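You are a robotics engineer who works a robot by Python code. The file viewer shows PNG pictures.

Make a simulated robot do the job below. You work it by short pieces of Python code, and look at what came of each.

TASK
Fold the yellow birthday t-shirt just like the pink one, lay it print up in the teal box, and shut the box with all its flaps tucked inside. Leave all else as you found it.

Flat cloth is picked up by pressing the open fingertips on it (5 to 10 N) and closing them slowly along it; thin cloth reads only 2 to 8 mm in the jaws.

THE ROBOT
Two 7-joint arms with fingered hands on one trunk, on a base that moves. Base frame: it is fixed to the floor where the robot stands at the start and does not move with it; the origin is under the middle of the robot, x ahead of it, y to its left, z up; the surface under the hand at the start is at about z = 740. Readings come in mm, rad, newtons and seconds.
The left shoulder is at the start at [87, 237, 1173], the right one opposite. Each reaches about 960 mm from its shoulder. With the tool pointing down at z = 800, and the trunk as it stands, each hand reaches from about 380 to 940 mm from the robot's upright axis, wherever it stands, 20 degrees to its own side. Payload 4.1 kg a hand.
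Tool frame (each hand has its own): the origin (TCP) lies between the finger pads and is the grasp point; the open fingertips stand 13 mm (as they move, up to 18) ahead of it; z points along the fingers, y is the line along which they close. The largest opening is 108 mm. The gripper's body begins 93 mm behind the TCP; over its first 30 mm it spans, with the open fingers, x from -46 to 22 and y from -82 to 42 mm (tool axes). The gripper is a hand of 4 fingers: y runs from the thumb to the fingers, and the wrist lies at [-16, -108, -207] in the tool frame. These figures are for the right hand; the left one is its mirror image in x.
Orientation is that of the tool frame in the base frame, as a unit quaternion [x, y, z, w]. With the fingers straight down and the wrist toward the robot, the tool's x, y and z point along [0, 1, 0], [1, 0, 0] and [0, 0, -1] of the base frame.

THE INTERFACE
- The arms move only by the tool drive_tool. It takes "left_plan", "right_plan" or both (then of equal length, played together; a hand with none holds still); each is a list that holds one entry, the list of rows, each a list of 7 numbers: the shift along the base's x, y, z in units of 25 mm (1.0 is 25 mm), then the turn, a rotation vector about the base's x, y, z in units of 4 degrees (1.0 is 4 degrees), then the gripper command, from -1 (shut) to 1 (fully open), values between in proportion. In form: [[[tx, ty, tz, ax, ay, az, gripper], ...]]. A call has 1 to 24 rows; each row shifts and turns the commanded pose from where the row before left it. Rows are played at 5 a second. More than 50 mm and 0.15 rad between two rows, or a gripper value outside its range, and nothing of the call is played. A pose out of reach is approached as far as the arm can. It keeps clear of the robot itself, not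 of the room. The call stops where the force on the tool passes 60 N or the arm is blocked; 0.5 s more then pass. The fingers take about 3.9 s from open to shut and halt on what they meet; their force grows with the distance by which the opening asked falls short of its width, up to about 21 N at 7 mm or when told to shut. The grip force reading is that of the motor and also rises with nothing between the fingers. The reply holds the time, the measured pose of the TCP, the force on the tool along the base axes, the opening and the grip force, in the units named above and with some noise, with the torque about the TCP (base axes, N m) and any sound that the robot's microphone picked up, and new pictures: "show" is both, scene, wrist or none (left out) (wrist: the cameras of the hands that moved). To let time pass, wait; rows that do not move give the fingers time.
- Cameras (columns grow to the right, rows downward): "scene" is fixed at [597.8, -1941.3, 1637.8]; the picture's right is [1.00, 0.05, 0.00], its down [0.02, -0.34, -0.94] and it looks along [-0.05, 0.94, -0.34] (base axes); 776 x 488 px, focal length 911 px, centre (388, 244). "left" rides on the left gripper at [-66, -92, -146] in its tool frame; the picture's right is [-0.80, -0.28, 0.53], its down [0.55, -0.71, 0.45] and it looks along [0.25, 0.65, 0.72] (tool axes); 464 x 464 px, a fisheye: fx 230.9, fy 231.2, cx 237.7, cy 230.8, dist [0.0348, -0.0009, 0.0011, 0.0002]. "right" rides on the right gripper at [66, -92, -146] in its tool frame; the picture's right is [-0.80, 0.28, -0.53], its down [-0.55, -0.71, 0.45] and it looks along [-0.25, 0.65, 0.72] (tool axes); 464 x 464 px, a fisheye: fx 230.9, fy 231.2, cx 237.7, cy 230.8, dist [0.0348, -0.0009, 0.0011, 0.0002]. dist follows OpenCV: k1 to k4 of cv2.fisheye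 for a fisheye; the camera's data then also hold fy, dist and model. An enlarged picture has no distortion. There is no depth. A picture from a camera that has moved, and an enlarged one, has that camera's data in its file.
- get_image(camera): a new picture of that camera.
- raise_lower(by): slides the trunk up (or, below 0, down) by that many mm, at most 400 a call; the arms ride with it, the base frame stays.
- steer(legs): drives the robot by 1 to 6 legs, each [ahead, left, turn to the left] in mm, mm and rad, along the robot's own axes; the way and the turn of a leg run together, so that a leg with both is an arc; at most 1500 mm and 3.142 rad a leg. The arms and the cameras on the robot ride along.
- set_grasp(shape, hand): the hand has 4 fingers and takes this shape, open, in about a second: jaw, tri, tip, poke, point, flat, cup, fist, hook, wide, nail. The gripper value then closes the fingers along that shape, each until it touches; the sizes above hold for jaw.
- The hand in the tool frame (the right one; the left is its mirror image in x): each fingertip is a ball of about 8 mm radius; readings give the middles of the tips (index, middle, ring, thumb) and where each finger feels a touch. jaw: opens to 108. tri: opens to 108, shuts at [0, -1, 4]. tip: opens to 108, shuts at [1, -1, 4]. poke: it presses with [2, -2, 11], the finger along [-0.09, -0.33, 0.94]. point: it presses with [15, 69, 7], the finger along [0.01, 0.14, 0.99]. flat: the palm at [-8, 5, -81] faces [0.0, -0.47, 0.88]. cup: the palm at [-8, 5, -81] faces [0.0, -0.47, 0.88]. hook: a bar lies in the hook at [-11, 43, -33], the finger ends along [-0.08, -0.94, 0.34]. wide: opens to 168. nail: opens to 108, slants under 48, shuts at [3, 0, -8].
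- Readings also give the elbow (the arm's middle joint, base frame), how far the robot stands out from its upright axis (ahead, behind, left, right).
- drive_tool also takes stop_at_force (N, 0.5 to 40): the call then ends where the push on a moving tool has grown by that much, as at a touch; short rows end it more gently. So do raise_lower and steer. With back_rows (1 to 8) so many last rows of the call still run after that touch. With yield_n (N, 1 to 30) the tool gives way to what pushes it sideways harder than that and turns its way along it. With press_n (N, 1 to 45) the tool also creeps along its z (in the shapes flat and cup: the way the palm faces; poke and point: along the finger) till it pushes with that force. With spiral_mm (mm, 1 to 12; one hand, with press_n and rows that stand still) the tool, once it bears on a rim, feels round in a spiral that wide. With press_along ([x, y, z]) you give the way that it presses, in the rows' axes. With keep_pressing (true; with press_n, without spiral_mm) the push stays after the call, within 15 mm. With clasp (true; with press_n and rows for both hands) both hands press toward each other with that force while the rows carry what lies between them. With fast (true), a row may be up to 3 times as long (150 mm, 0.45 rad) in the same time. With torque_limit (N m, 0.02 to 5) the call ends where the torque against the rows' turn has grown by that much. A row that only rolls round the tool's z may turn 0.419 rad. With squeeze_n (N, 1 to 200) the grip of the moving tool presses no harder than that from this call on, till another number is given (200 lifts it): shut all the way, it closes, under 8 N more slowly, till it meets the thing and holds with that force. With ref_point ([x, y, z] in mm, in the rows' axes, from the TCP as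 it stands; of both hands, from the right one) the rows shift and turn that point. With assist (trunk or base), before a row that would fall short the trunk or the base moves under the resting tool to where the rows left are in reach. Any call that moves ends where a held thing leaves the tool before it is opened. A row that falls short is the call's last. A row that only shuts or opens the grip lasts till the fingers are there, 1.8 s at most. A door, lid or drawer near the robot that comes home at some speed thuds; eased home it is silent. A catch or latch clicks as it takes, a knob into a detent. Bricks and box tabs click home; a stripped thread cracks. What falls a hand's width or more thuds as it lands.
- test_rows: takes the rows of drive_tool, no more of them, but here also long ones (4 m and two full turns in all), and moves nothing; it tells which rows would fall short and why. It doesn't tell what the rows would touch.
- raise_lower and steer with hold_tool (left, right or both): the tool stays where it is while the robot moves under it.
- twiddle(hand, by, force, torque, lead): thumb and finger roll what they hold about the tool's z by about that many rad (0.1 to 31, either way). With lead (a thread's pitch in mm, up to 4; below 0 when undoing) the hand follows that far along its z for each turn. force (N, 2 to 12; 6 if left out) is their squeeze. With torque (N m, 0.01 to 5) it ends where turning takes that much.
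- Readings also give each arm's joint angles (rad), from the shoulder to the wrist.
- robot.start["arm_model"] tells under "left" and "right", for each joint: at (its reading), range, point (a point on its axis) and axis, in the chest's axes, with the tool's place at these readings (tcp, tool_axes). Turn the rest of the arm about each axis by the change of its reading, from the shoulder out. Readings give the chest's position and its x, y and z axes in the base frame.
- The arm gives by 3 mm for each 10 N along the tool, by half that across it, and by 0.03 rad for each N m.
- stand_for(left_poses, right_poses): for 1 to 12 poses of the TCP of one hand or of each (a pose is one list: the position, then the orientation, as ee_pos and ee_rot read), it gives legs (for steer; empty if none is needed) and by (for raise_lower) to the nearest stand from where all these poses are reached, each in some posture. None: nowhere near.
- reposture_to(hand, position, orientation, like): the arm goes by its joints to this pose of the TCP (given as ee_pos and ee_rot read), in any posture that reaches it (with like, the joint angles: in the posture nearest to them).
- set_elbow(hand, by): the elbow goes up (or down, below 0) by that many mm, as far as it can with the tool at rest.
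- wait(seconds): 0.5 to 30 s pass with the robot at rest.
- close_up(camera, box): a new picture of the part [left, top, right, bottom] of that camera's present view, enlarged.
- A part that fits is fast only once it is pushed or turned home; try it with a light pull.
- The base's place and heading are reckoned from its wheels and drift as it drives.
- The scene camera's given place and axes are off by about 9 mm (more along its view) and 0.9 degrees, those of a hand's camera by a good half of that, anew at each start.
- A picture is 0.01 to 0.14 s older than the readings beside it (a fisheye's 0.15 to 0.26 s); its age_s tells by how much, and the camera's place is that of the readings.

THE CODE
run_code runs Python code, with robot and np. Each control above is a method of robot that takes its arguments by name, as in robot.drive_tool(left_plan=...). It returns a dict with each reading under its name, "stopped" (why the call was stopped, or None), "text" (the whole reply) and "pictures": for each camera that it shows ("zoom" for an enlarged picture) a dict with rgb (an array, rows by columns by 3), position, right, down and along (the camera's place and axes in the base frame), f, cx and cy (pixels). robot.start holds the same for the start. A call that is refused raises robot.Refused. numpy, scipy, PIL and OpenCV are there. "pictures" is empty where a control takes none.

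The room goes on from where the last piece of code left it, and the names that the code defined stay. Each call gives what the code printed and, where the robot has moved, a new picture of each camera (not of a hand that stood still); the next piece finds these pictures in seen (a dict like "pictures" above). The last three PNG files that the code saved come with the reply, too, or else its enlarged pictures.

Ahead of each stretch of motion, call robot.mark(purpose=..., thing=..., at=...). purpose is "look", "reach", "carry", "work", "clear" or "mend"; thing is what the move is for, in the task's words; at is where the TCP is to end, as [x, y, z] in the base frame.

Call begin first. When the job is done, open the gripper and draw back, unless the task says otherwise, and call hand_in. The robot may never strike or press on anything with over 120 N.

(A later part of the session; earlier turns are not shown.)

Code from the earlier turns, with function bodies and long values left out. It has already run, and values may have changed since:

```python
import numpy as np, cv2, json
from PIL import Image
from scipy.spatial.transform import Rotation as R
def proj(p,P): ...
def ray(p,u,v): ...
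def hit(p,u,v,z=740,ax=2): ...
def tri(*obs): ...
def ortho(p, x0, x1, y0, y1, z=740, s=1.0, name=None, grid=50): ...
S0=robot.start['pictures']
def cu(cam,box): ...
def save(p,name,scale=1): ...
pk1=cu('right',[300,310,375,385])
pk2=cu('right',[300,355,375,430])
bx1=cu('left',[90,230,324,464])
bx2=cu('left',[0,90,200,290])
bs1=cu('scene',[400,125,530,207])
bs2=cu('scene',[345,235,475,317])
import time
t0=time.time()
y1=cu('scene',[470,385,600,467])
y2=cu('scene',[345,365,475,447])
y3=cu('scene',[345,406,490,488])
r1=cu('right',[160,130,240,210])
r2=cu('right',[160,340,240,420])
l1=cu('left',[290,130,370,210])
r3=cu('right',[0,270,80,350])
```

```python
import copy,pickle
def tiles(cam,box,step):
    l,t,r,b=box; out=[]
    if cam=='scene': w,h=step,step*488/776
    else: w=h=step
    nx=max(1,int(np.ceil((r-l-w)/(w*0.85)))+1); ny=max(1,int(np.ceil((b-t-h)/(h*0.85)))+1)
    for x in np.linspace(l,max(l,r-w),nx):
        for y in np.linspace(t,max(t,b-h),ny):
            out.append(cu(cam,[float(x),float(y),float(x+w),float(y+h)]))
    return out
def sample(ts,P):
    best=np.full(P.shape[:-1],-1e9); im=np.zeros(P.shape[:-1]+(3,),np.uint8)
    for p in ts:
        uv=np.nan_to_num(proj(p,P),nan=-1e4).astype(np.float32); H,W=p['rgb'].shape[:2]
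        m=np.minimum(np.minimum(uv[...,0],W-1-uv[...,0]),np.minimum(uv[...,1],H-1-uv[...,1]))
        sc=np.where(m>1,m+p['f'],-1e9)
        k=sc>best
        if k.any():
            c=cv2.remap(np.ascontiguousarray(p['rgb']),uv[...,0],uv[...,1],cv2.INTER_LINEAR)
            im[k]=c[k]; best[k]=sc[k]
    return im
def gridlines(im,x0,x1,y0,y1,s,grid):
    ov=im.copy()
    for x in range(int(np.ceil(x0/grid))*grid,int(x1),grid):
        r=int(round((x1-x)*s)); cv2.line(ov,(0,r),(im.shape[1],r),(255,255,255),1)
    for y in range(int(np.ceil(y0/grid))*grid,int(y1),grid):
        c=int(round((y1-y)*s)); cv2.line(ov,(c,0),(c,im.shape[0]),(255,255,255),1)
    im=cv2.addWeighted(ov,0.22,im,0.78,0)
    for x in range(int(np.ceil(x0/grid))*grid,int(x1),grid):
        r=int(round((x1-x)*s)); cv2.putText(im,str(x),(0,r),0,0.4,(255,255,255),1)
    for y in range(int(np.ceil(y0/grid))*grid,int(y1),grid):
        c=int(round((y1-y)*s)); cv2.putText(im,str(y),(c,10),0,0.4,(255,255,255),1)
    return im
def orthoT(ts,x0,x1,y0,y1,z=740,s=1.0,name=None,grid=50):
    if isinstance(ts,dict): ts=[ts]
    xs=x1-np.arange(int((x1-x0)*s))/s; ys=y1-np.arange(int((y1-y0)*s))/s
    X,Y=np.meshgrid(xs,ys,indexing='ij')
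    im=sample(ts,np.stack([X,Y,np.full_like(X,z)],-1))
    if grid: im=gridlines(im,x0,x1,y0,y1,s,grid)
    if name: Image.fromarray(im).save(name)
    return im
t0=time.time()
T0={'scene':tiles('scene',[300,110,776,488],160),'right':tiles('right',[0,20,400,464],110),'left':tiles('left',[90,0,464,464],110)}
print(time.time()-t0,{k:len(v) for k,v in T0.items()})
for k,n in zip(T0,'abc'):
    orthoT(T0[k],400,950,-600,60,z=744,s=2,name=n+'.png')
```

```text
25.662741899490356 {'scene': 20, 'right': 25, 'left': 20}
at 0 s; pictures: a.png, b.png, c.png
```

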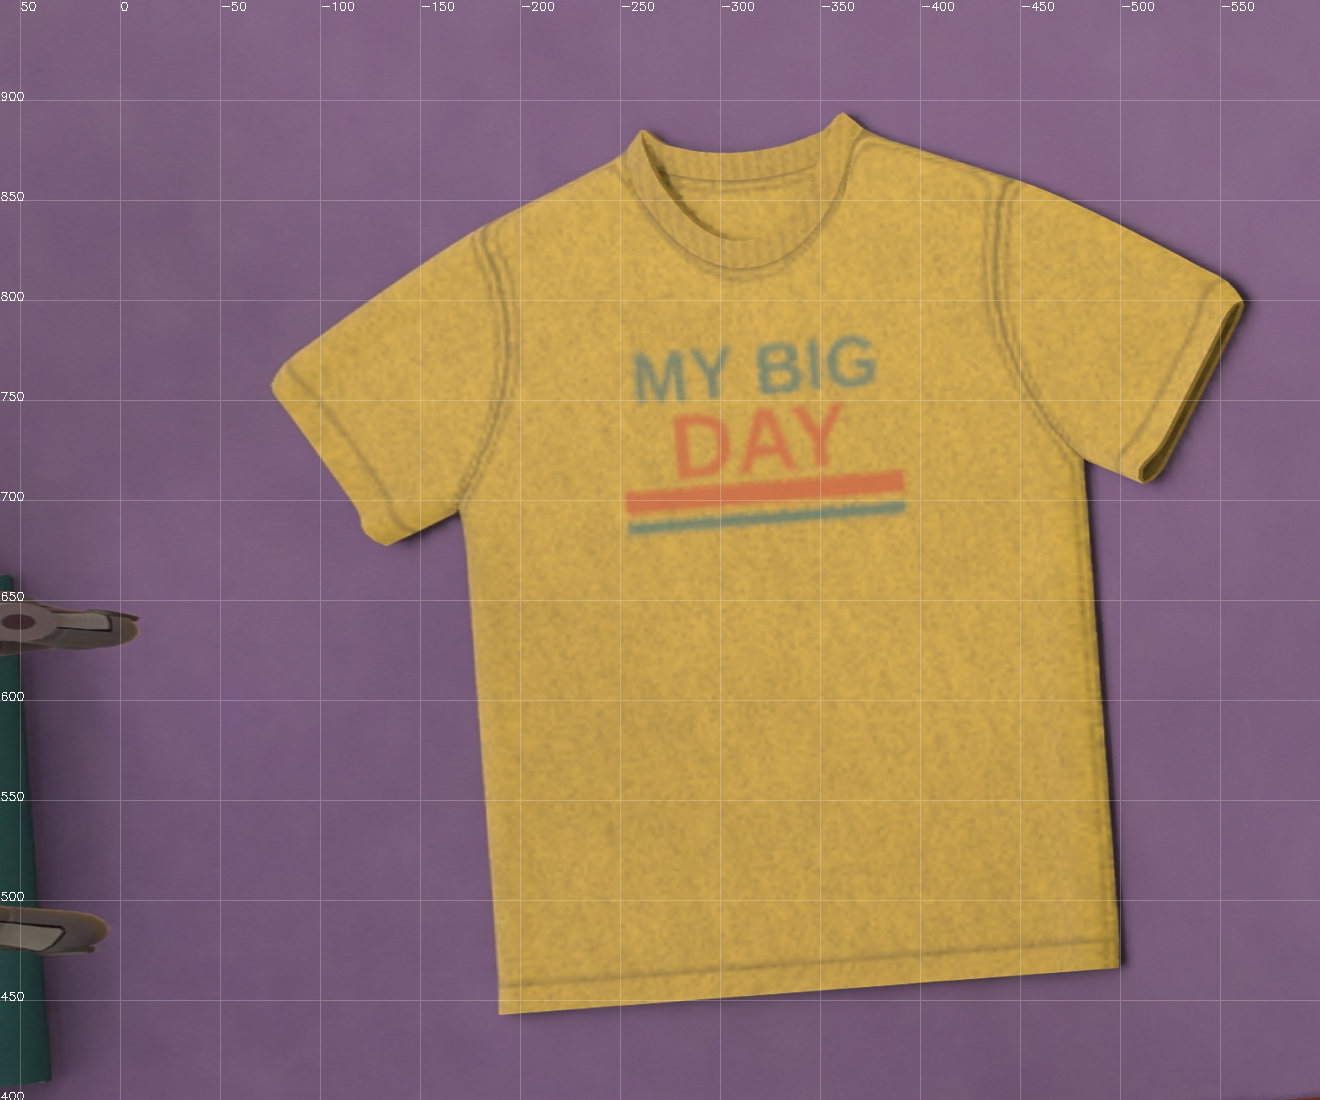

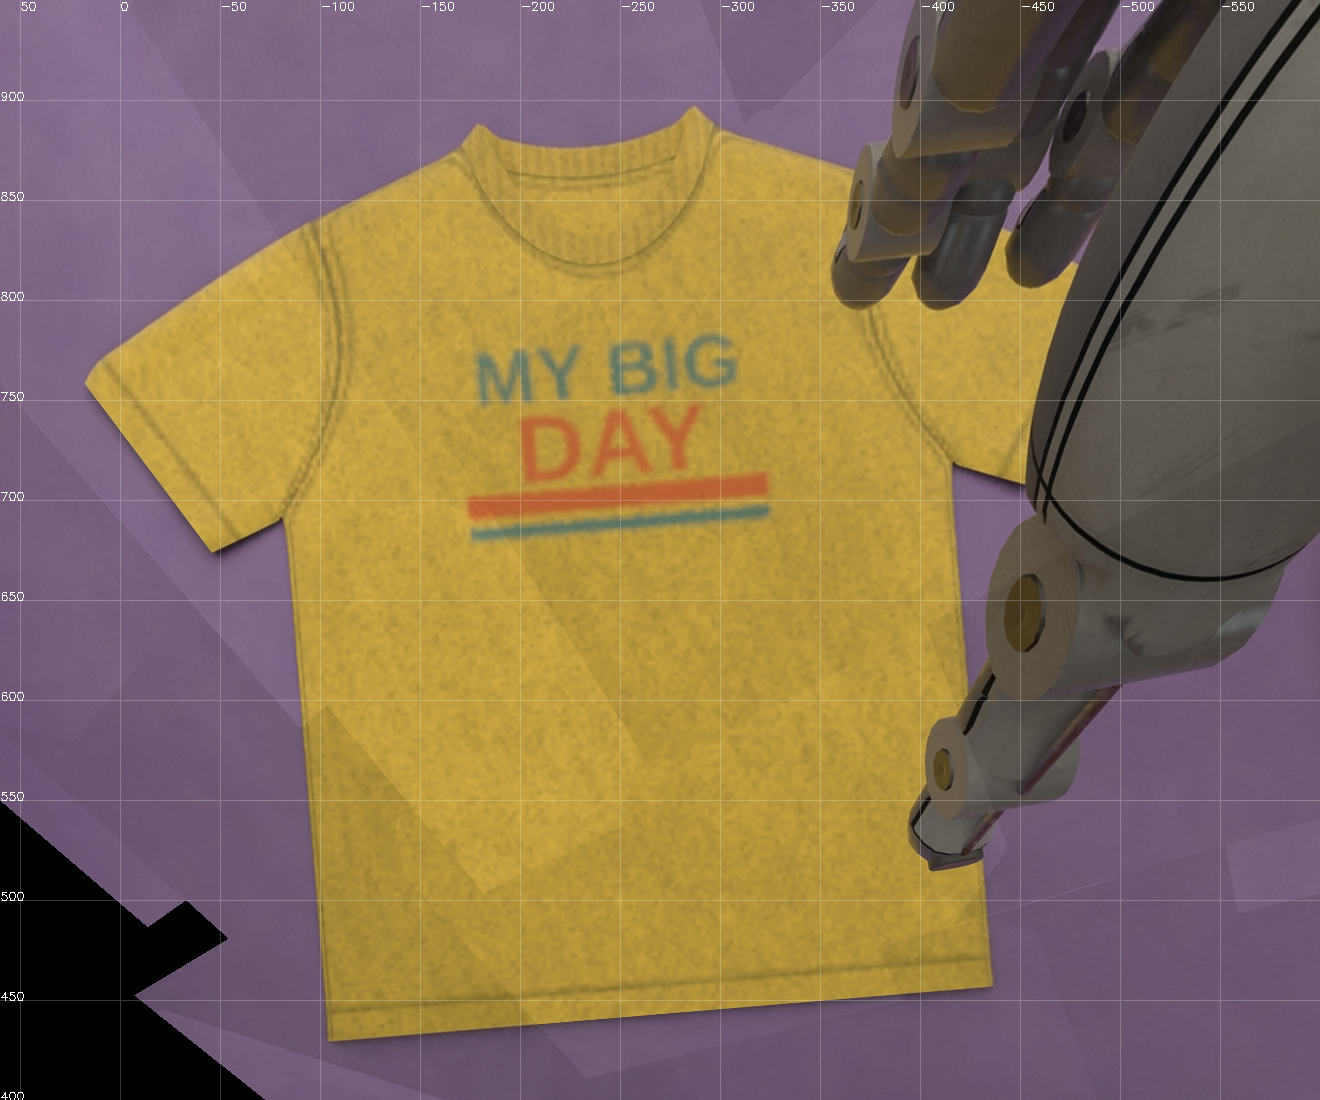

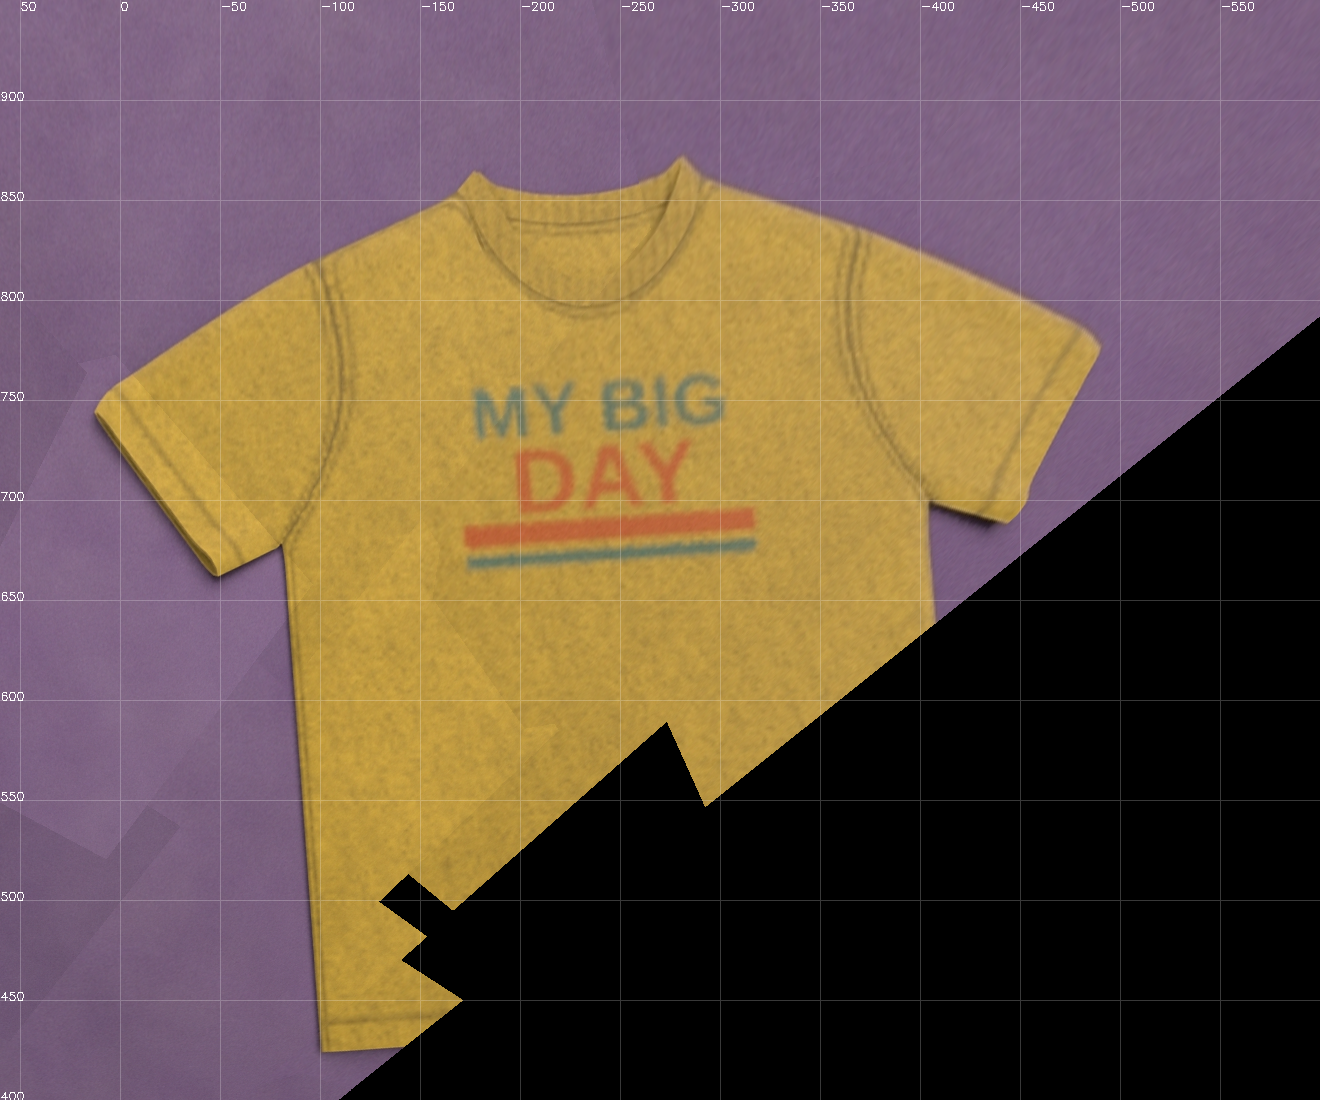

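```python
st=robot.start
def tips(st,h):
    return np.array(st[h+'_ee_pos'])+R.from_quat(st[h+'_ee_rot']).apply(st[h+'_fingertips'])
def overlay(p,pts,rad=8,scale=1.5):
    im=cv2.resize(p['rgb'],None,fx=scale,fy=scale,interpolation=cv2.INTER_CUBIC).copy()
    for P in pts:
        uv=proj(p,P); 
        if np.isnan(uv).any(): continue
        uv=(uv+0.5)*scale-0.5
        r=rad*p['f']/((P-p['position'])@p['along'])*scale
        cv2.circle(im,tuple(int(round(a)) for a in uv),int(r),(255,0,0),1); cv2.circle(im,tuple(int(round(a)) for a in uv),1,(255,0,0),-1)
    return im
fs=cu('scene',[360,240,500,328])
fr1=cu('right',[230,180,310,260]); fr2=cu('right',[185,320,265,400])
fl1=cu('left',[180,185,260,265]); fl2=cu('left',[215,315,295,395])
save(overlay(fs,np.vstack([tips(st,'left'),tips(st,'right')])),'a.png')
save(np.hstack([overlay(p,tips(st,'right')) for p in (fr1,fr2)]),'b.png')
save(np.hstack([overlay(p,tips(st,'left')) for p in (fl1,fl2)]),'c.png')
print({a:(b if a!='rgb' else b.shape) for a,b in fr1.items()})
```

```text
{'position': array([ 470.1, -242.7, 1083. ]), 'right': array([ 0.2846, -0.7984,  0.5306]), 'down': array([-0.7073, -0.5486, -0.4459]), 'along': array([ 0.6471, -0.2483, -0.7208]), 'f': 1283.2, 'cx': 43.3, 'cy': 295.3, 'age_s': 0.219, 'rgb': (464, 464, 3)}
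at 0 s; pictures: a.png, b.png, c.png
```

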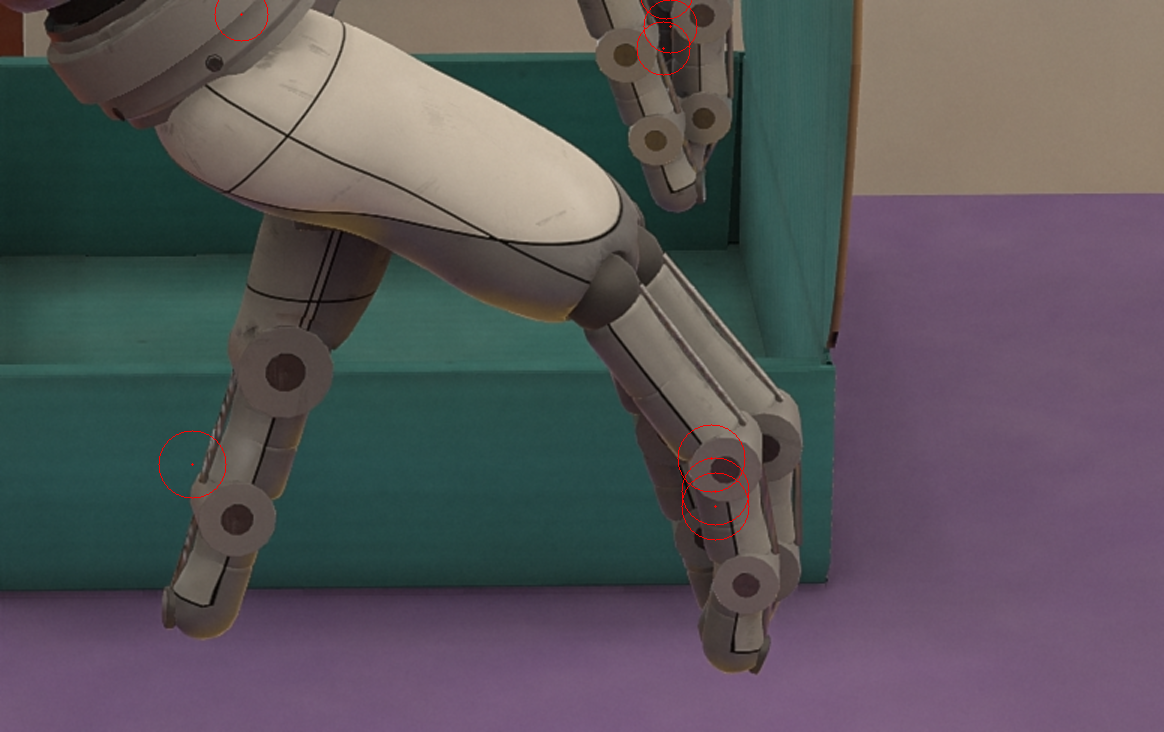

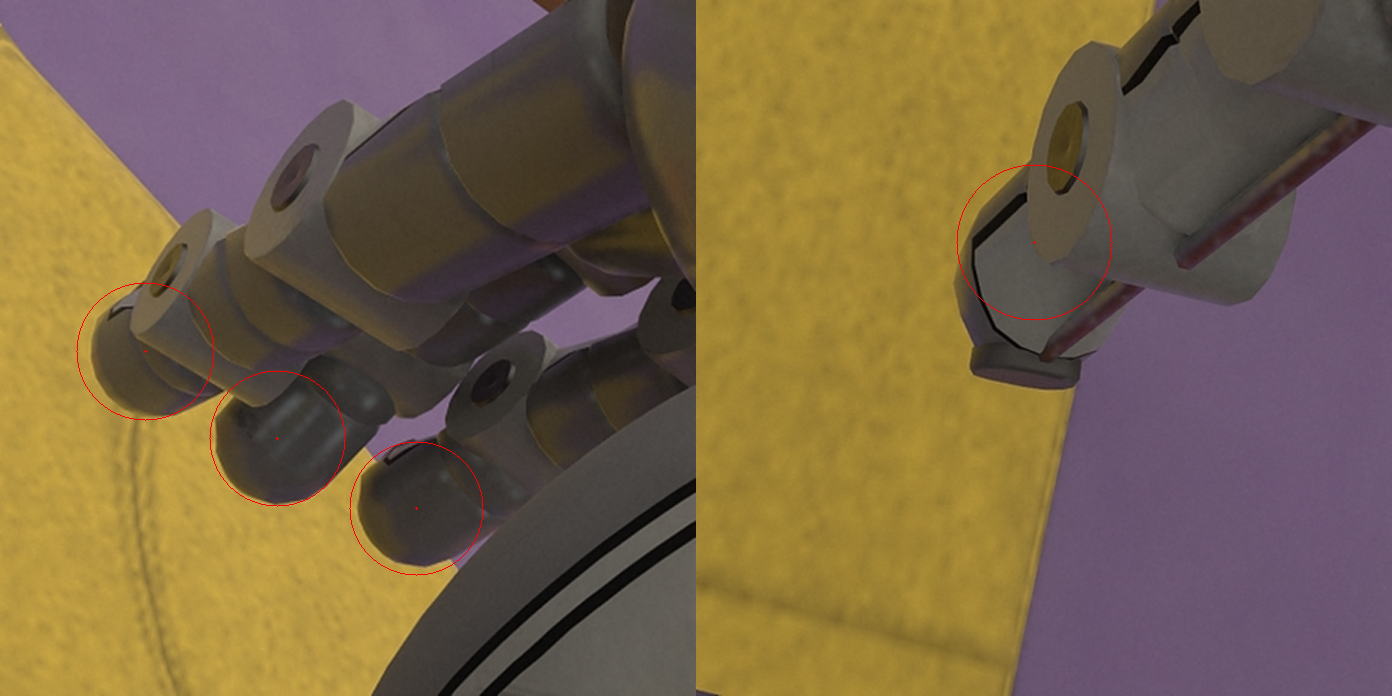

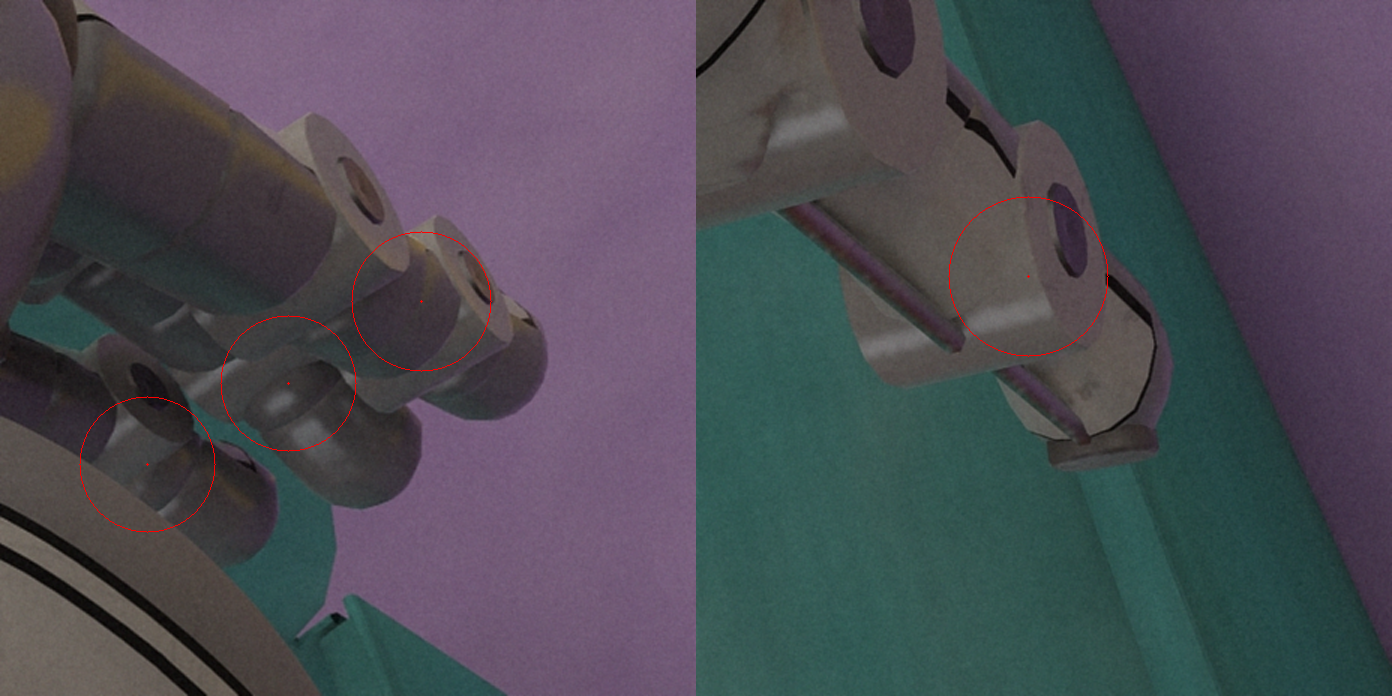

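```python
from scipy.optimize import least_squares
def camR(p): return np.stack([p['right'],p['down'],p['along']],1)
def camray(p,u,v): return camR(p).T@ray(p,u,v)
LM={'collarL':[(643,131),(479,124),(475,172)],'collarR':[(843,113),(694,106),(682,156)],'slvL':[(271,386),(85,383),(95,412)],
'pitL':[(460,510),(283,518),(282,545)],'pitR':[(1084,459),(953,464),(930,502)],'hemL':[(499,1014),(329,1041),(321,1052)],'hemR':[(1120,967),(993,986),None],
'slvR':[(1243,301),None,(1101,348)],'sTL':[(625,492),(468,497),(464,527)],'sTR':[(904,470),(768,473),(754,507)]}
cams=['scene','right','left']
obs=[] # (cam, unit ray in cam frame, key)
for k,v in LM.items():
    for c,cr in zip(cams,v):
        if cr is None: continue
        P=np.array([950-cr[1]/2,60-cr[0]/2,744.]); d=P-S0[c]['position']; d/=np.linalg.norm(d)
        obs.append((c,camR(S0[c]).T@d,k))
tR=tips(st,'right');tL=tips(st,'left')
known=[('scene',fs,(205,607),tR[3]),('scene',fs,(731,640),tR[2]),('scene',fs,(675,186),tL[0]),
('right',fr1,(153,355),tR[0]),('right',fr1,(279,440),tR[1]),('right',fr1,(421,505),tR[2]),('right',fr2,(331,287),tR[3]),
('left',fl1,(484,358),tL[0]),('left',fl1,(358,446),tL[1]),('left',fl1,(214,502),tL[2]),('left',fl2,(402,372),tL[3])]
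known=[(c,camray(p,(uv[0]+.5)/1.5-.5,(uv[1]+.5)/1.5-.5),P) for c,p,uv,P in known]
# background matches between hand cameras
sift=cv2.SIFT_create(contrastThreshold=0.02)
def feats(ts):
    D=[];K=[]
    for p in ts:
        k,d=sift.detectAndCompute(cv2.cvtColor(p['rgb'],cv2.COLOR_RGB2GRAY),None)
        if d is None: continue
        for a,b in zip(k,d): K.append(ray(p,*a.pt));D.append(b)
    return np.array(K),np.array(D)
bgR=tiles('right',[240,0,450,220],80); bgL=tiles('left',[20,0,240,150],80)
KR,DR=feats(bgR);KL,DL=feats(bgL)
M=[]
for i in range(len(KL)):
    if KL[i][2]<-0.15: continue
    c=np.where(KR@KL[i]>np.cos(0.12))[0]
    if len(c)<3: continue
    dd=np.linalg.norm(DR[c]-DL[i],axis=1);o=np.argsort(dd)
    far=[j for j in o[1:] if KR[c[j]]@KR[c[o[0]]]<np.cos(0.004)]
    if far and dd[o[0]]<0.65*dd[far[0]] and dd[o[0]]<230: M.append((camR(S0['left']).T@KL[i],camR(S0['right']).T@KR[c[o[0]]]))
print(len(M))
keys=list(LM)
def pose(c,x):
    i=cams.index(c)*6; Rm=camR(S0[c]); return S0[c]['position']+Rm@x[i:i+3], Rm@R.from_rotvec(x[i+3:i+6]).as_matrix()
def res(x):
    r=[];po={c:pose(c,x) for c in cams}
    for c,d,k in obs:
        j=keys.index(k);P=x[18+3*j:21+3*j];o,Rm=po[c]; r+=list(np.cross(P-o,Rm@d)/0.5)
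    for c,d,P in known:
        o,Rm=po[c]; r+=list(np.cross(P-o,Rm@d)/(1.5 if c=='scene' else 0.6))
    b=po['left'][0]-po['right'][0];b/=np.linalg.norm(b)
    for dl,dr in M: r.append(np.cross(po['left'][1]@dl,po['right'][1]@dr)@b/0.001)
    zs=x[20::3]; r+=list((zs-zs.mean())/2); r.append((zs.mean()-744)/6)
    for c in cams:
        i=cams.index(c)*6; f=1 if c=='scene' else 0.55
        r+=list(x[i:i+3]/(7*f))+list(x[i+3:i+6]/(0.013*f))
    return np.array(r)
x0=np.concatenate([np.zeros(18)]+[[950-LM[k][0][1]/2,60-LM[k][0][0]/2+75,744] for k in keys])
sol=least_squares(res,x0,loss='soft_l1')
x=sol.x;np.set_printoptions(precision=3,suppress=True,linewidth=150)
print(x[:18].reshape(3,6)); 
for j,k in enumerate(keys): print(k,x[18+3*j:21+3*j])
print(np.round(res(x),1))
```

```text
198
[[ -1.863 -16.048  23.37    0.007  -0.001  -0.004]
 [ -4.363  -0.51    9.166  -0.006   0.021  -0.019]
 [ -6.755 -11.575 -15.17   -0.016  -0.003  -0.015]]
collarL [ 887.574 -187.739  743.641]
collarR [ 896.221 -293.807  745.263]
slvL [757.568  10.191 740.867]
pitL [693.37  -91.142 741.497]
pitR [ 719.199 -422.813  747.34 ]
hemL [ 435.499 -117.126  743.825]
hemR [ 462.07  -441.662  746.037]
slvR [ 798.433 -511.076  751.162]
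sTL [ 701.688 -184.309  745.952]
sTR [ 713.21  -330.954  747.678]
[   0.     0.1    0.3   -1.2    6.1   -0.5    0.2   -3.5    2.7   -0.4    0.2    0.2    0.3    3.5   -0.1   -1.9   -3.5    1.     0.2    0.3    0.6
  -12.8    4.9   -7.2    1.    -7.     1.5    1.1   -0.2   -0.2   -4.6    5.    -0.7    0.7   -0.2    0.6   -0.6    0.    -0.1    2.8   -0.2    2.2
   -7.1   -0.4   -5.3    0.2   -0.1   -0.3   -0.7   -2.2   -0.8    0.3   23.   -11.2    0.1    1.2    2.     0.1   -2.     1.2    0.5   -0.3   -0.4
    0.     0.3   -0.5    0.1   -0.6   -1.1    0.4    4.1    1.    -0.9   -0.3   -0.5   -0.4   -0.3   -0.5    2.4    0.8    1.5   -6.2   -1.5   -3.2
   -2.    -0.3   -0.4   -0.1    0.1    0.2   -4.7    0.2    0.5   -1.1    1.4   -1.7    0.4    1.    -0.2    0.8   -0.4    1.2    0.    -0.5    0.3
   -0.3   -2.7   -1.2    0.4    0.1    0.4    1.4   -3.7   -0.9    0.1   14.3    6.6   55.2   53.3   37.3   35.6   35.2   15.    32.9   32.1   78.4
   78.1  -21.4   69.    77.7   91.8  -63.5   37.9   37.4   36.8   33.9   17.5   -7.    78.7  -66.2    1.   -12.9    3.2   34.7   34.6   34.8  -18.2
   91.5   79.8  -13.1  -30.5  -16.   -16.     3.2   -5.3  -10.5    9.1    3.1    7.7    7.5   -3.1   28.   -45.5   93.6 -110.3   -1.4  -13.   -13.
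    6.8  -16.   -16.    -6.    51.9   39.9   34.3  -16.8  -16.8  -17.6  -17.6  -19.4  -20.4   78.3   68.9   51.2   94.    50.3  -67.6  -61.2  -46.2
    0.2   90.1   90.    57.8  -90.    36.3  -13.   -13.    91.6    2.7   19.2   -6.4   -5.5   -8.3   -8.3   31.1   -9.7   78.2   43.4   38.5   18.6
   19.6    0.3   -0.8   -1.    -1.3   -0.1   -0.6   -3.1   -7.9   -7.9   -6.8   -6.8  -16.8  -18.6  -17.6  -17.6   95.    78.    69.6   68.5   67.7
   52.    51.6  -63.    58.1   79.6  -13.    91.6 -107.9 -108.    88.7   -4.6   -4.9  -11.4 -117.8   36.7  -10.4  -43.1   96.3   95.3   -2.2  -11.3
    6.4   -1.9    1.4   58.1   -0.3   57.9   -0.4   -1.1   57.   -90.  -113.8   -6.9  -68.2   -8.3   -6.3  -42.9  -10.4 -102.6    8.5  -83.9  -12.
    6.9   59.3   59.1  -49.7   -7.     0.   -45.9    4.    71.3  -87.9  -90.9  -90.9  -67.8   -6.7   -7.6   -7.6    9.5   -3.    -5.   -63.7   67.
   -8.2  -10.4  -10.4    7.4    2.1   -0.3  -11.8    7.6    7.4    7.2   -1.1   -8.6  -10.6  -54.1    7.3    7.4    5.     4.9   -1.2    2.3    1.2
   -0.8   -0.    -2.2   -1.9    1.    -0.8    0.4    2.9    0.3    1.2    0.2   -0.3   -2.3    3.3    0.5   -0.    -0.3   -1.1   -0.1    2.4   -0.8
    3.    -2.6   -1.8   -3.    -3.9   -2.2   -0.4   -2.1]
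at 0 s; pictures: 109_zoom.png, 110_zoom.png, 111_zoom.png
```

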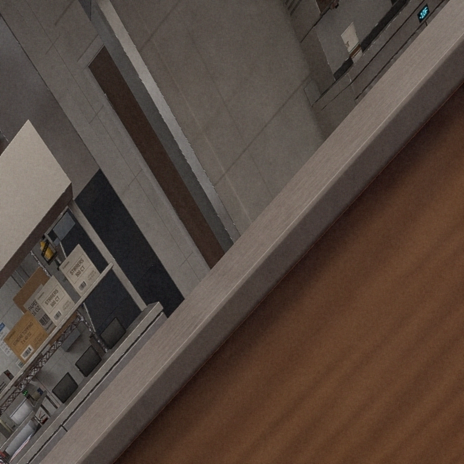

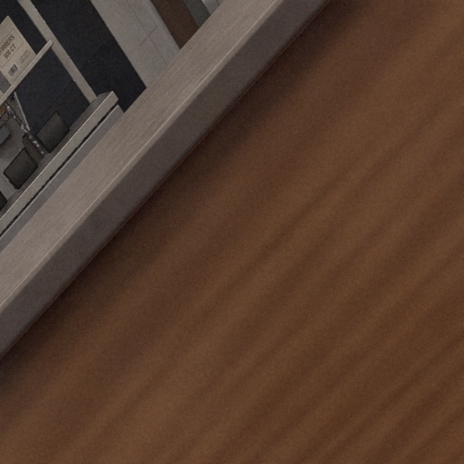

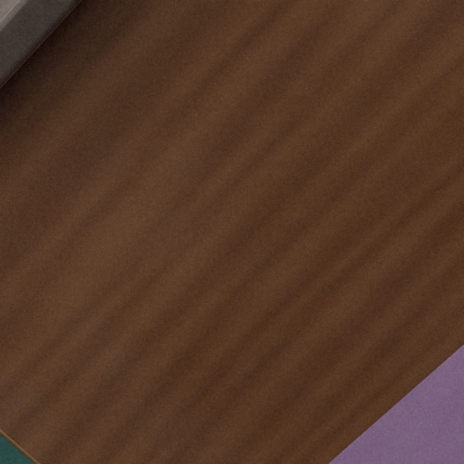

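```python
Mall=M; M=[]
sol=least_squares(res,x0,loss='soft_l1')
x=sol.x
print(x[:18].reshape(3,6)); 
for j,k in enumerate(keys): print(k,x[18+3*j:21+3*j])
print(np.round(res(x),1))
CAL={c:x[i*6:i*6+6].copy() for i,c in enumerate(cams)}
def fix(p,c):
    if isinstance(p,list): return [fix(a,c) for a in p]
    q=dict(p); Rm=camR(p); q['position']=p['position']+Rm@CAL[c][:3]; R2=Rm@R.from_rotvec(CAL[c][3:]).as_matrix()
    q['right'],q['down'],q['along']=R2.T; return q
a=orthoT(fix(T0['scene'],'scene'),300,1150,-950,550,z=740,s=1,name='a.png')
b=orthoT(fix(T0['right'],'right'),300,1150,-950,550,z=740,s=1,name='b.png')
c=orthoT(fix(T0['left'],'left'),300,1150,-950,550,z=740,s=1,name='c.png')
```

```text
[[-4.088  2.8    0.843  0.019  0.001  0.001]
 [-0.116 -1.637  3.789 -0.005  0.     0.003]
 [-6.721 -6.708  1.591 -0.001 -0.004 -0.009]]
collarL [ 891.183 -181.392  740.235]
collarR [ 899.845 -288.942  740.382]
slvL [760.262  15.105 742.888]
pitL [694.915 -82.088 740.552]
pitR [ 720.208 -417.833  740.94 ]
hemL [ 432.928 -103.743  741.41 ]
hemR [ 458.331 -436.707  741.435]
slvR [ 800.736 -505.173  742.124]
sTL [ 703.777 -175.098  742.363]
sTR [ 714.958 -324.592  742.517]
[ 0.1 -0.2 -0.3  0.2 -0.3  0.2  0.1  0.8 -0.5 -0.1 -0.  -0.1  0.1  0.2  0.1 -0.1 -0.1 -0.  -0.3  0.6  1.3 -0.2 -0.7 -0.7  0.4 -0.3  0.4 -0.  -0.1
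 -0.2  0.1  0.1  0.1 -0.1  0.1 -0.1 -0.1 -0.  -0.1  0.2  0.4 -0.  -0.3 -0.3  0.1  0.2 -0.1 -0.3 -0.4  0.5  0.3  0.3 -0.2  0.1  0.   0.3  0.5  0.
 -0.5  0.3  0.4 -0.3 -0.4  0.1  0.3 -0.4  0.3 -0.1 -0.2 -0.1  0.2 -0.   0.   0.  -0.  -0.1  0.2  0.4 -0.2  0.3 -0.2 -0.1 -0.7  0.8 -1.3 -0.1  0.
  0.  -0.1 -0.3 -0.4 -0.2 -0.5 -0.9 -0.6 -0.7  0.3 -0.1  0.4  0.5 -1.1  1.2  0.3  2.2 -1.   0.4 -0.5  0.2 -0.6  1.9  0.3 -1.3 -1.8 -2.4  0.4  2.2
  1.1 -0.6 -0.6  0.7 -0.5 -0.3 -0.  -0.   0.3  0.4  0.5 -0.4 -0.6  0.4  0.1  1.5  0.1  0.1 -0.  -0.4  1.  -0.7  0.1  0.4 -1.7 -1.7  0.4 -0.1 -0.5
 -1.2]
at 0 s; pictures: a.png, b.png, c.png
```

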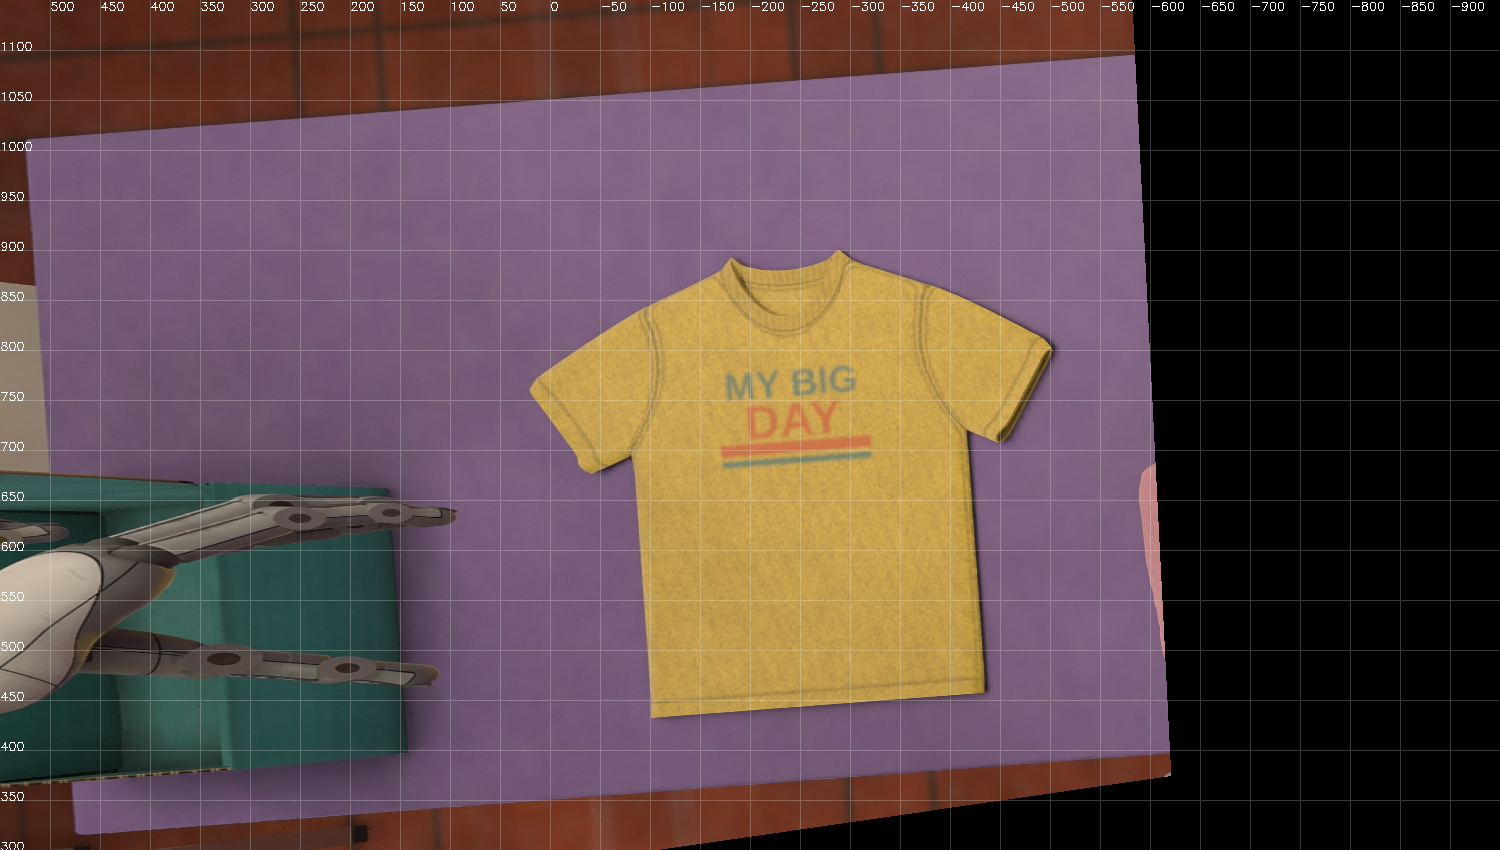

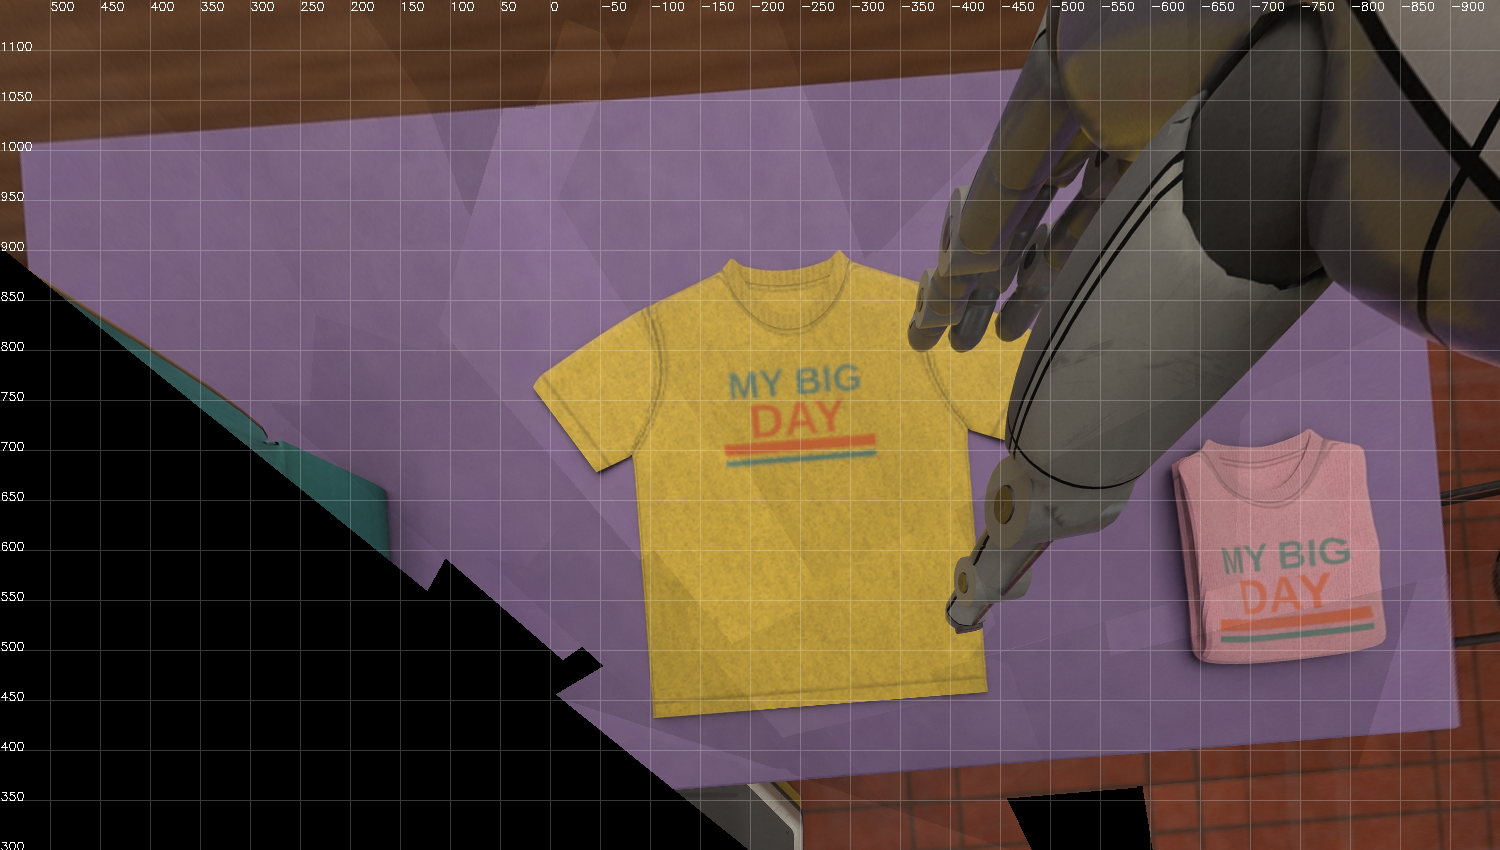

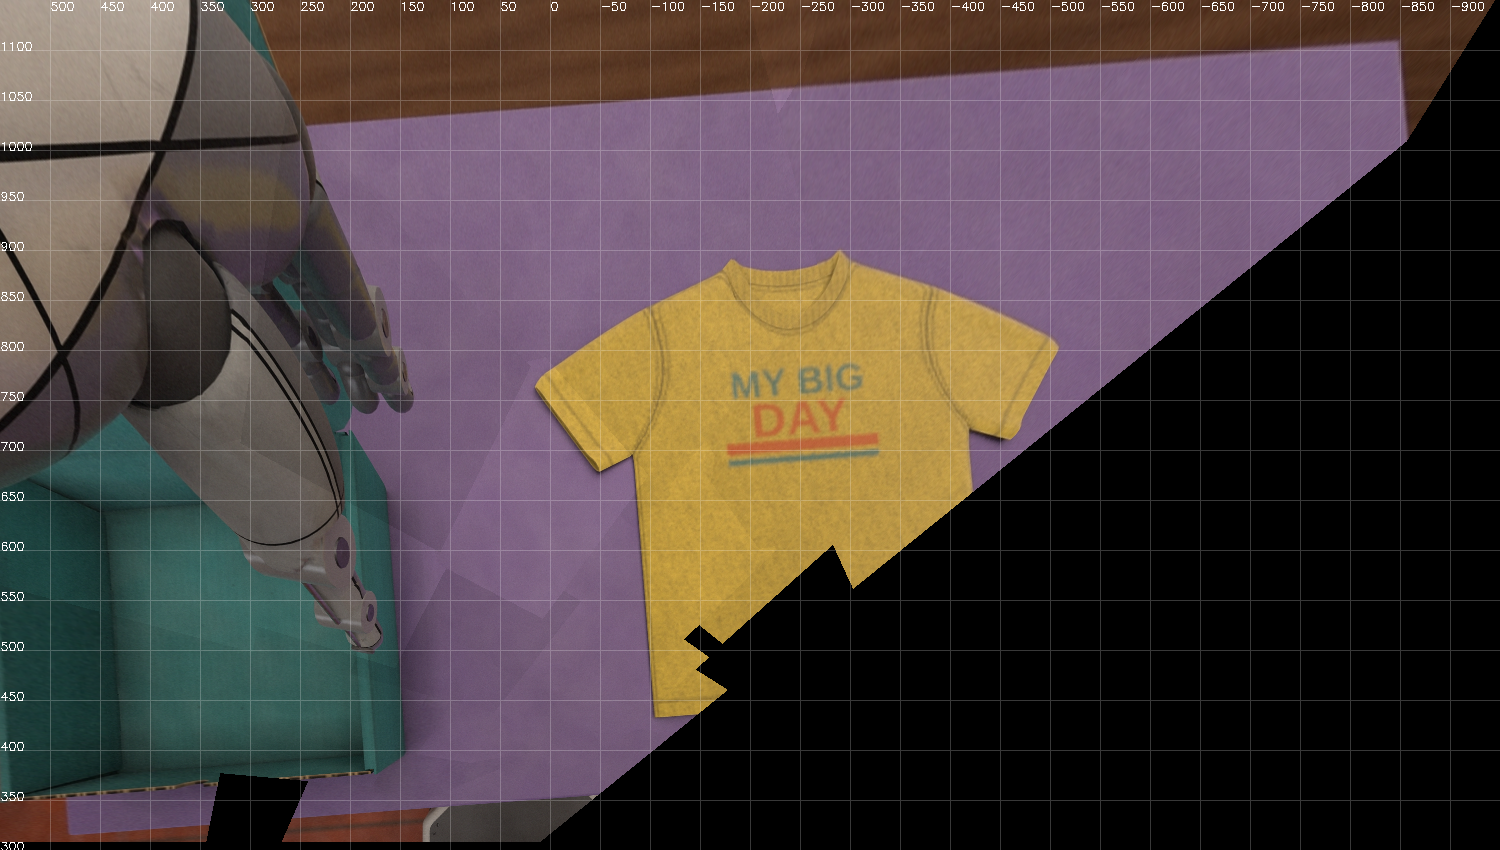

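```python
TH=np.arctan2(458.331-432.928,436.707-103.743); print(TH,np.degrees(TH))
RT=R.from_euler('z',TH)
def W(u,v,z=740.): return RT.apply([u,v,z])
def U(P): return RT.inv().apply(P)
for j,k in enumerate(keys): print(k,U(x[18+3*j:21+3*j]))
def orthoU(ts,x0,x1,y0,y1,z=740,s=1.0,name=None,grid=50):
    if isinstance(ts,dict): ts=[ts]
    xs=x1-np.arange(int((x1-x0)*s))/s; ys=y1-np.arange(int((y1-y0)*s))/s
    X,Y=np.meshgrid(xs,ys,indexing='ij')
    P=np.stack([X,Y,np.full_like(X,z)],-1)@RT.as_matrix().T
    im=sample(ts,P)
    if grid: im=gridlines(im,x0,x1,y0,y1,s,grid)
    if name: Image.fromarray(im).save(name)
    return im
pk=fix([pk1,pk2]+T0['right'],'right')
a=orthoU(pk,390,690,-880,-630,z=741,s=2.6,grid=20); b=orthoU(pk,390,690,-880,-630,z=758,s=2.6,grid=20)
save(np.hstack([a,b]),'a.png')
orthoU(fix(T0['scene'],'scene'),380,900,-600,0,z=742,s=2,name='b.png')
# arm model
AM=robot.start['arm_model']
def fk(h,q):
    m=AM[h]; Rm=np.eye(3); t=np.zeros(3); pts=[];axs=[]
    for i in range(7):
        p=np.array(m['point'][i]);a=np.array(m['axis'][i]);a/=np.linalg.norm(a)
        pts.append(Rm@p+t);axs.append(Rm@a)
        Ri=R.from_rotvec(a*(q[i]-m['at'][i])).as_matrix()
        t=Rm@(p-Ri@p)+t; Rm=Rm@Ri
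    return Rm@np.array(m['tcp'])+t, Rm@np.array(m['tool_axes']).T, np.array(pts),np.array(axs)
def ik(h,P,Rd,q0,n=80):
    q=np.array(q0,float);rg=np.array(AM[h]['range'])
    for it in range(n):
        p,Rm,pts,axs=fk(h,q)
        e=np.r_[(P-p)/300,R.from_matrix(Rd@Rm.T).as_rotvec()]
        if np.linalg.norm(e)<1e-3: break
        J=np.vstack([np.cross(axs,p-pts).T/300,axs.T])
        w=np.ones(7)
        for k in range(2):
            Jw=J*w; dq=w*(Jw.T@np.linalg.solve(Jw@Jw.T+0.002*np.eye(6),e))
            w=np.where(((q<=rg[:,0]+0.03)&(dq<0))|((q>=rg[:,1]-0.03)&(dq>0)),0,w)
        dq*=min(1,0.25/max(1e-9,np.abs(dq).max()))
        q=np.clip(q+dq,rg[:,0]+0.03,rg[:,1]-0.03)
    return q,np.linalg.norm(e[:3])*300,np.linalg.norm(e[3:])
R0=R.from_matrix(np.array([[0,1,0],[1,0,0],[0,0,-1]]).T)
def ori(yaw=0,pitch=0,roll=0,tab=True):
    # pitch>0: fingers swing toward the finger side (forward at yaw 0); roll>0: fingers swing to the left
    r=R.from_euler('z',yaw,degrees=True)*R.from_euler('y',-pitch,degrees=True)*R.from_euler('x',roll,degrees=True)*R0
    return RT*r if tab else r
ch=np.array([6.5,0,1164.3])
for P,yaw,pit in [((820,-130,750),0,0),((820,-130,750),15,0),((820,-130,750),0,-20),((830,-130,1190),0,0),((830,-130,1190),0,30),((470,-130,750),0,0),((470,-130,750),0,30),((470,-130,750),0,40),((845,-145,750),90,0),((845,-20,750),90,0),((845,-20,750),60,0),((845,0,750),45,0),((570,220,750),90,0),((570,-220,750),90,0),((570,70,750),90,0)]:
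    q,e1,e2=ik('right',np.array(P)-ch,ori(yaw,pit,tab=False).as_matrix(),AM['right']['at'])
    print(P,yaw,pit,np.round(q,2),round(e1,1),round(e2,3),np.round(fk('right',q)[2][3]+ch))
```

```text
0.07614602073101416 4.362845614602783
collarL [ 874.802 -248.661  740.235]
collarR [ 875.257 -356.558  740.382]
slvL [759.208 -42.774 742.888]
pitL [ 686.657 -134.714  740.552]
pitR [ 686.336 -471.411  740.94 ]
hemL [ 423.782 -136.376  741.41 ]
hemR [ 423.782 -470.308  741.435]
slvR [ 759.986 -564.623  742.124]
sTL [ 688.417 -228.129  742.363]
sTR [ 688.194 -378.04   742.517]
(820, -130, 750) 0 0 [ 0.89  0.31 -0.76  1.05  0.38 -1.07  0.78] 0.0 0.0 [ 401. -286.  955.]
(820, -130, 750) 15 0 [ 0.89  0.35 -0.75  1.06  0.58 -0.98  0.46] 0.2 0.0 [ 403. -301.  961.]
(820, -130, 750) 0 -20 [ 1.32  0.18 -1.46  0.37  1.49 -0.99  0.48] 0.6 0.001 [ 459. -188. 1073.]
(830, -130, 1190) 0 0 [ 1.51  0.49 -0.62  1.11  0.79 -1.65  0.67] 0.1 0.0 [ 474. -282. 1203.]
(830, -130, 1190) 0 30 [ 1.22  0.55 -0.61  1.59  0.33 -1.41  0.86] 0.0 0.0 [ 454. -341. 1102.]
(470, -130, 750) 0 0 [ 0.23  0.53 -0.91  2.27 -0.06 -1.63  1.07] 0.0 0.0 [ 184. -407.  837.]
(470, -130, 750) 0 30 [-0.11  0.46 -0.89  2.12 -0.82 -1.06  1.18] 0.2 0.0 [  51. -387.  811.]
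(470, -130, 750) 0 40 [-0.22  0.4  -0.79  2.01 -1.13 -0.82  1.35] 0.0 0.0 [   6. -366.  808.]
(845, -145, 750) 90 0 [ 1.26  0.25 -0.72  0.26  1.6  -1.29 -1.54] 65.8 0.043 [ 463. -224. 1078.]
(845, -20, 750) 90 0 [ 1.34  0.06 -0.77  0.14  1.62 -1.14 -1.48] 62.3 0.08 [ 456. -145. 1090.]
(845, -20, 750) 60 0 [ 1.29  0.08 -0.95  0.25  1.64 -0.88 -0.91] 30.1 0.007 [ 453. -156. 1069.]
(845, 0, 750) 45 0 [ 1.27  0.14 -1.23  0.47  1.56 -0.69 -0.35] 10.3 0.003 [ 453. -176. 1059.]
(570, 220, 750) 90 0 [ 1.01  0.07 -1.1   1.32  1.13 -1.02 -0.33] 0.1 0.0 [ 409. -182.  967.]
(570, -220, 750) 90 0 [ 0.55  0.83 -0.62  1.79  1.49 -1.28 -0.87] 0.0 0.0 [ 283. -490.  958.]
(570, 70, 750) 90 0 [ 0.83  0.39 -0.99  1.66  1.16 -1.12 -0.4 ] 0.1 0.0 [ 384. -316.  940.]
at 0 s; pictures: a.png, b.png
```

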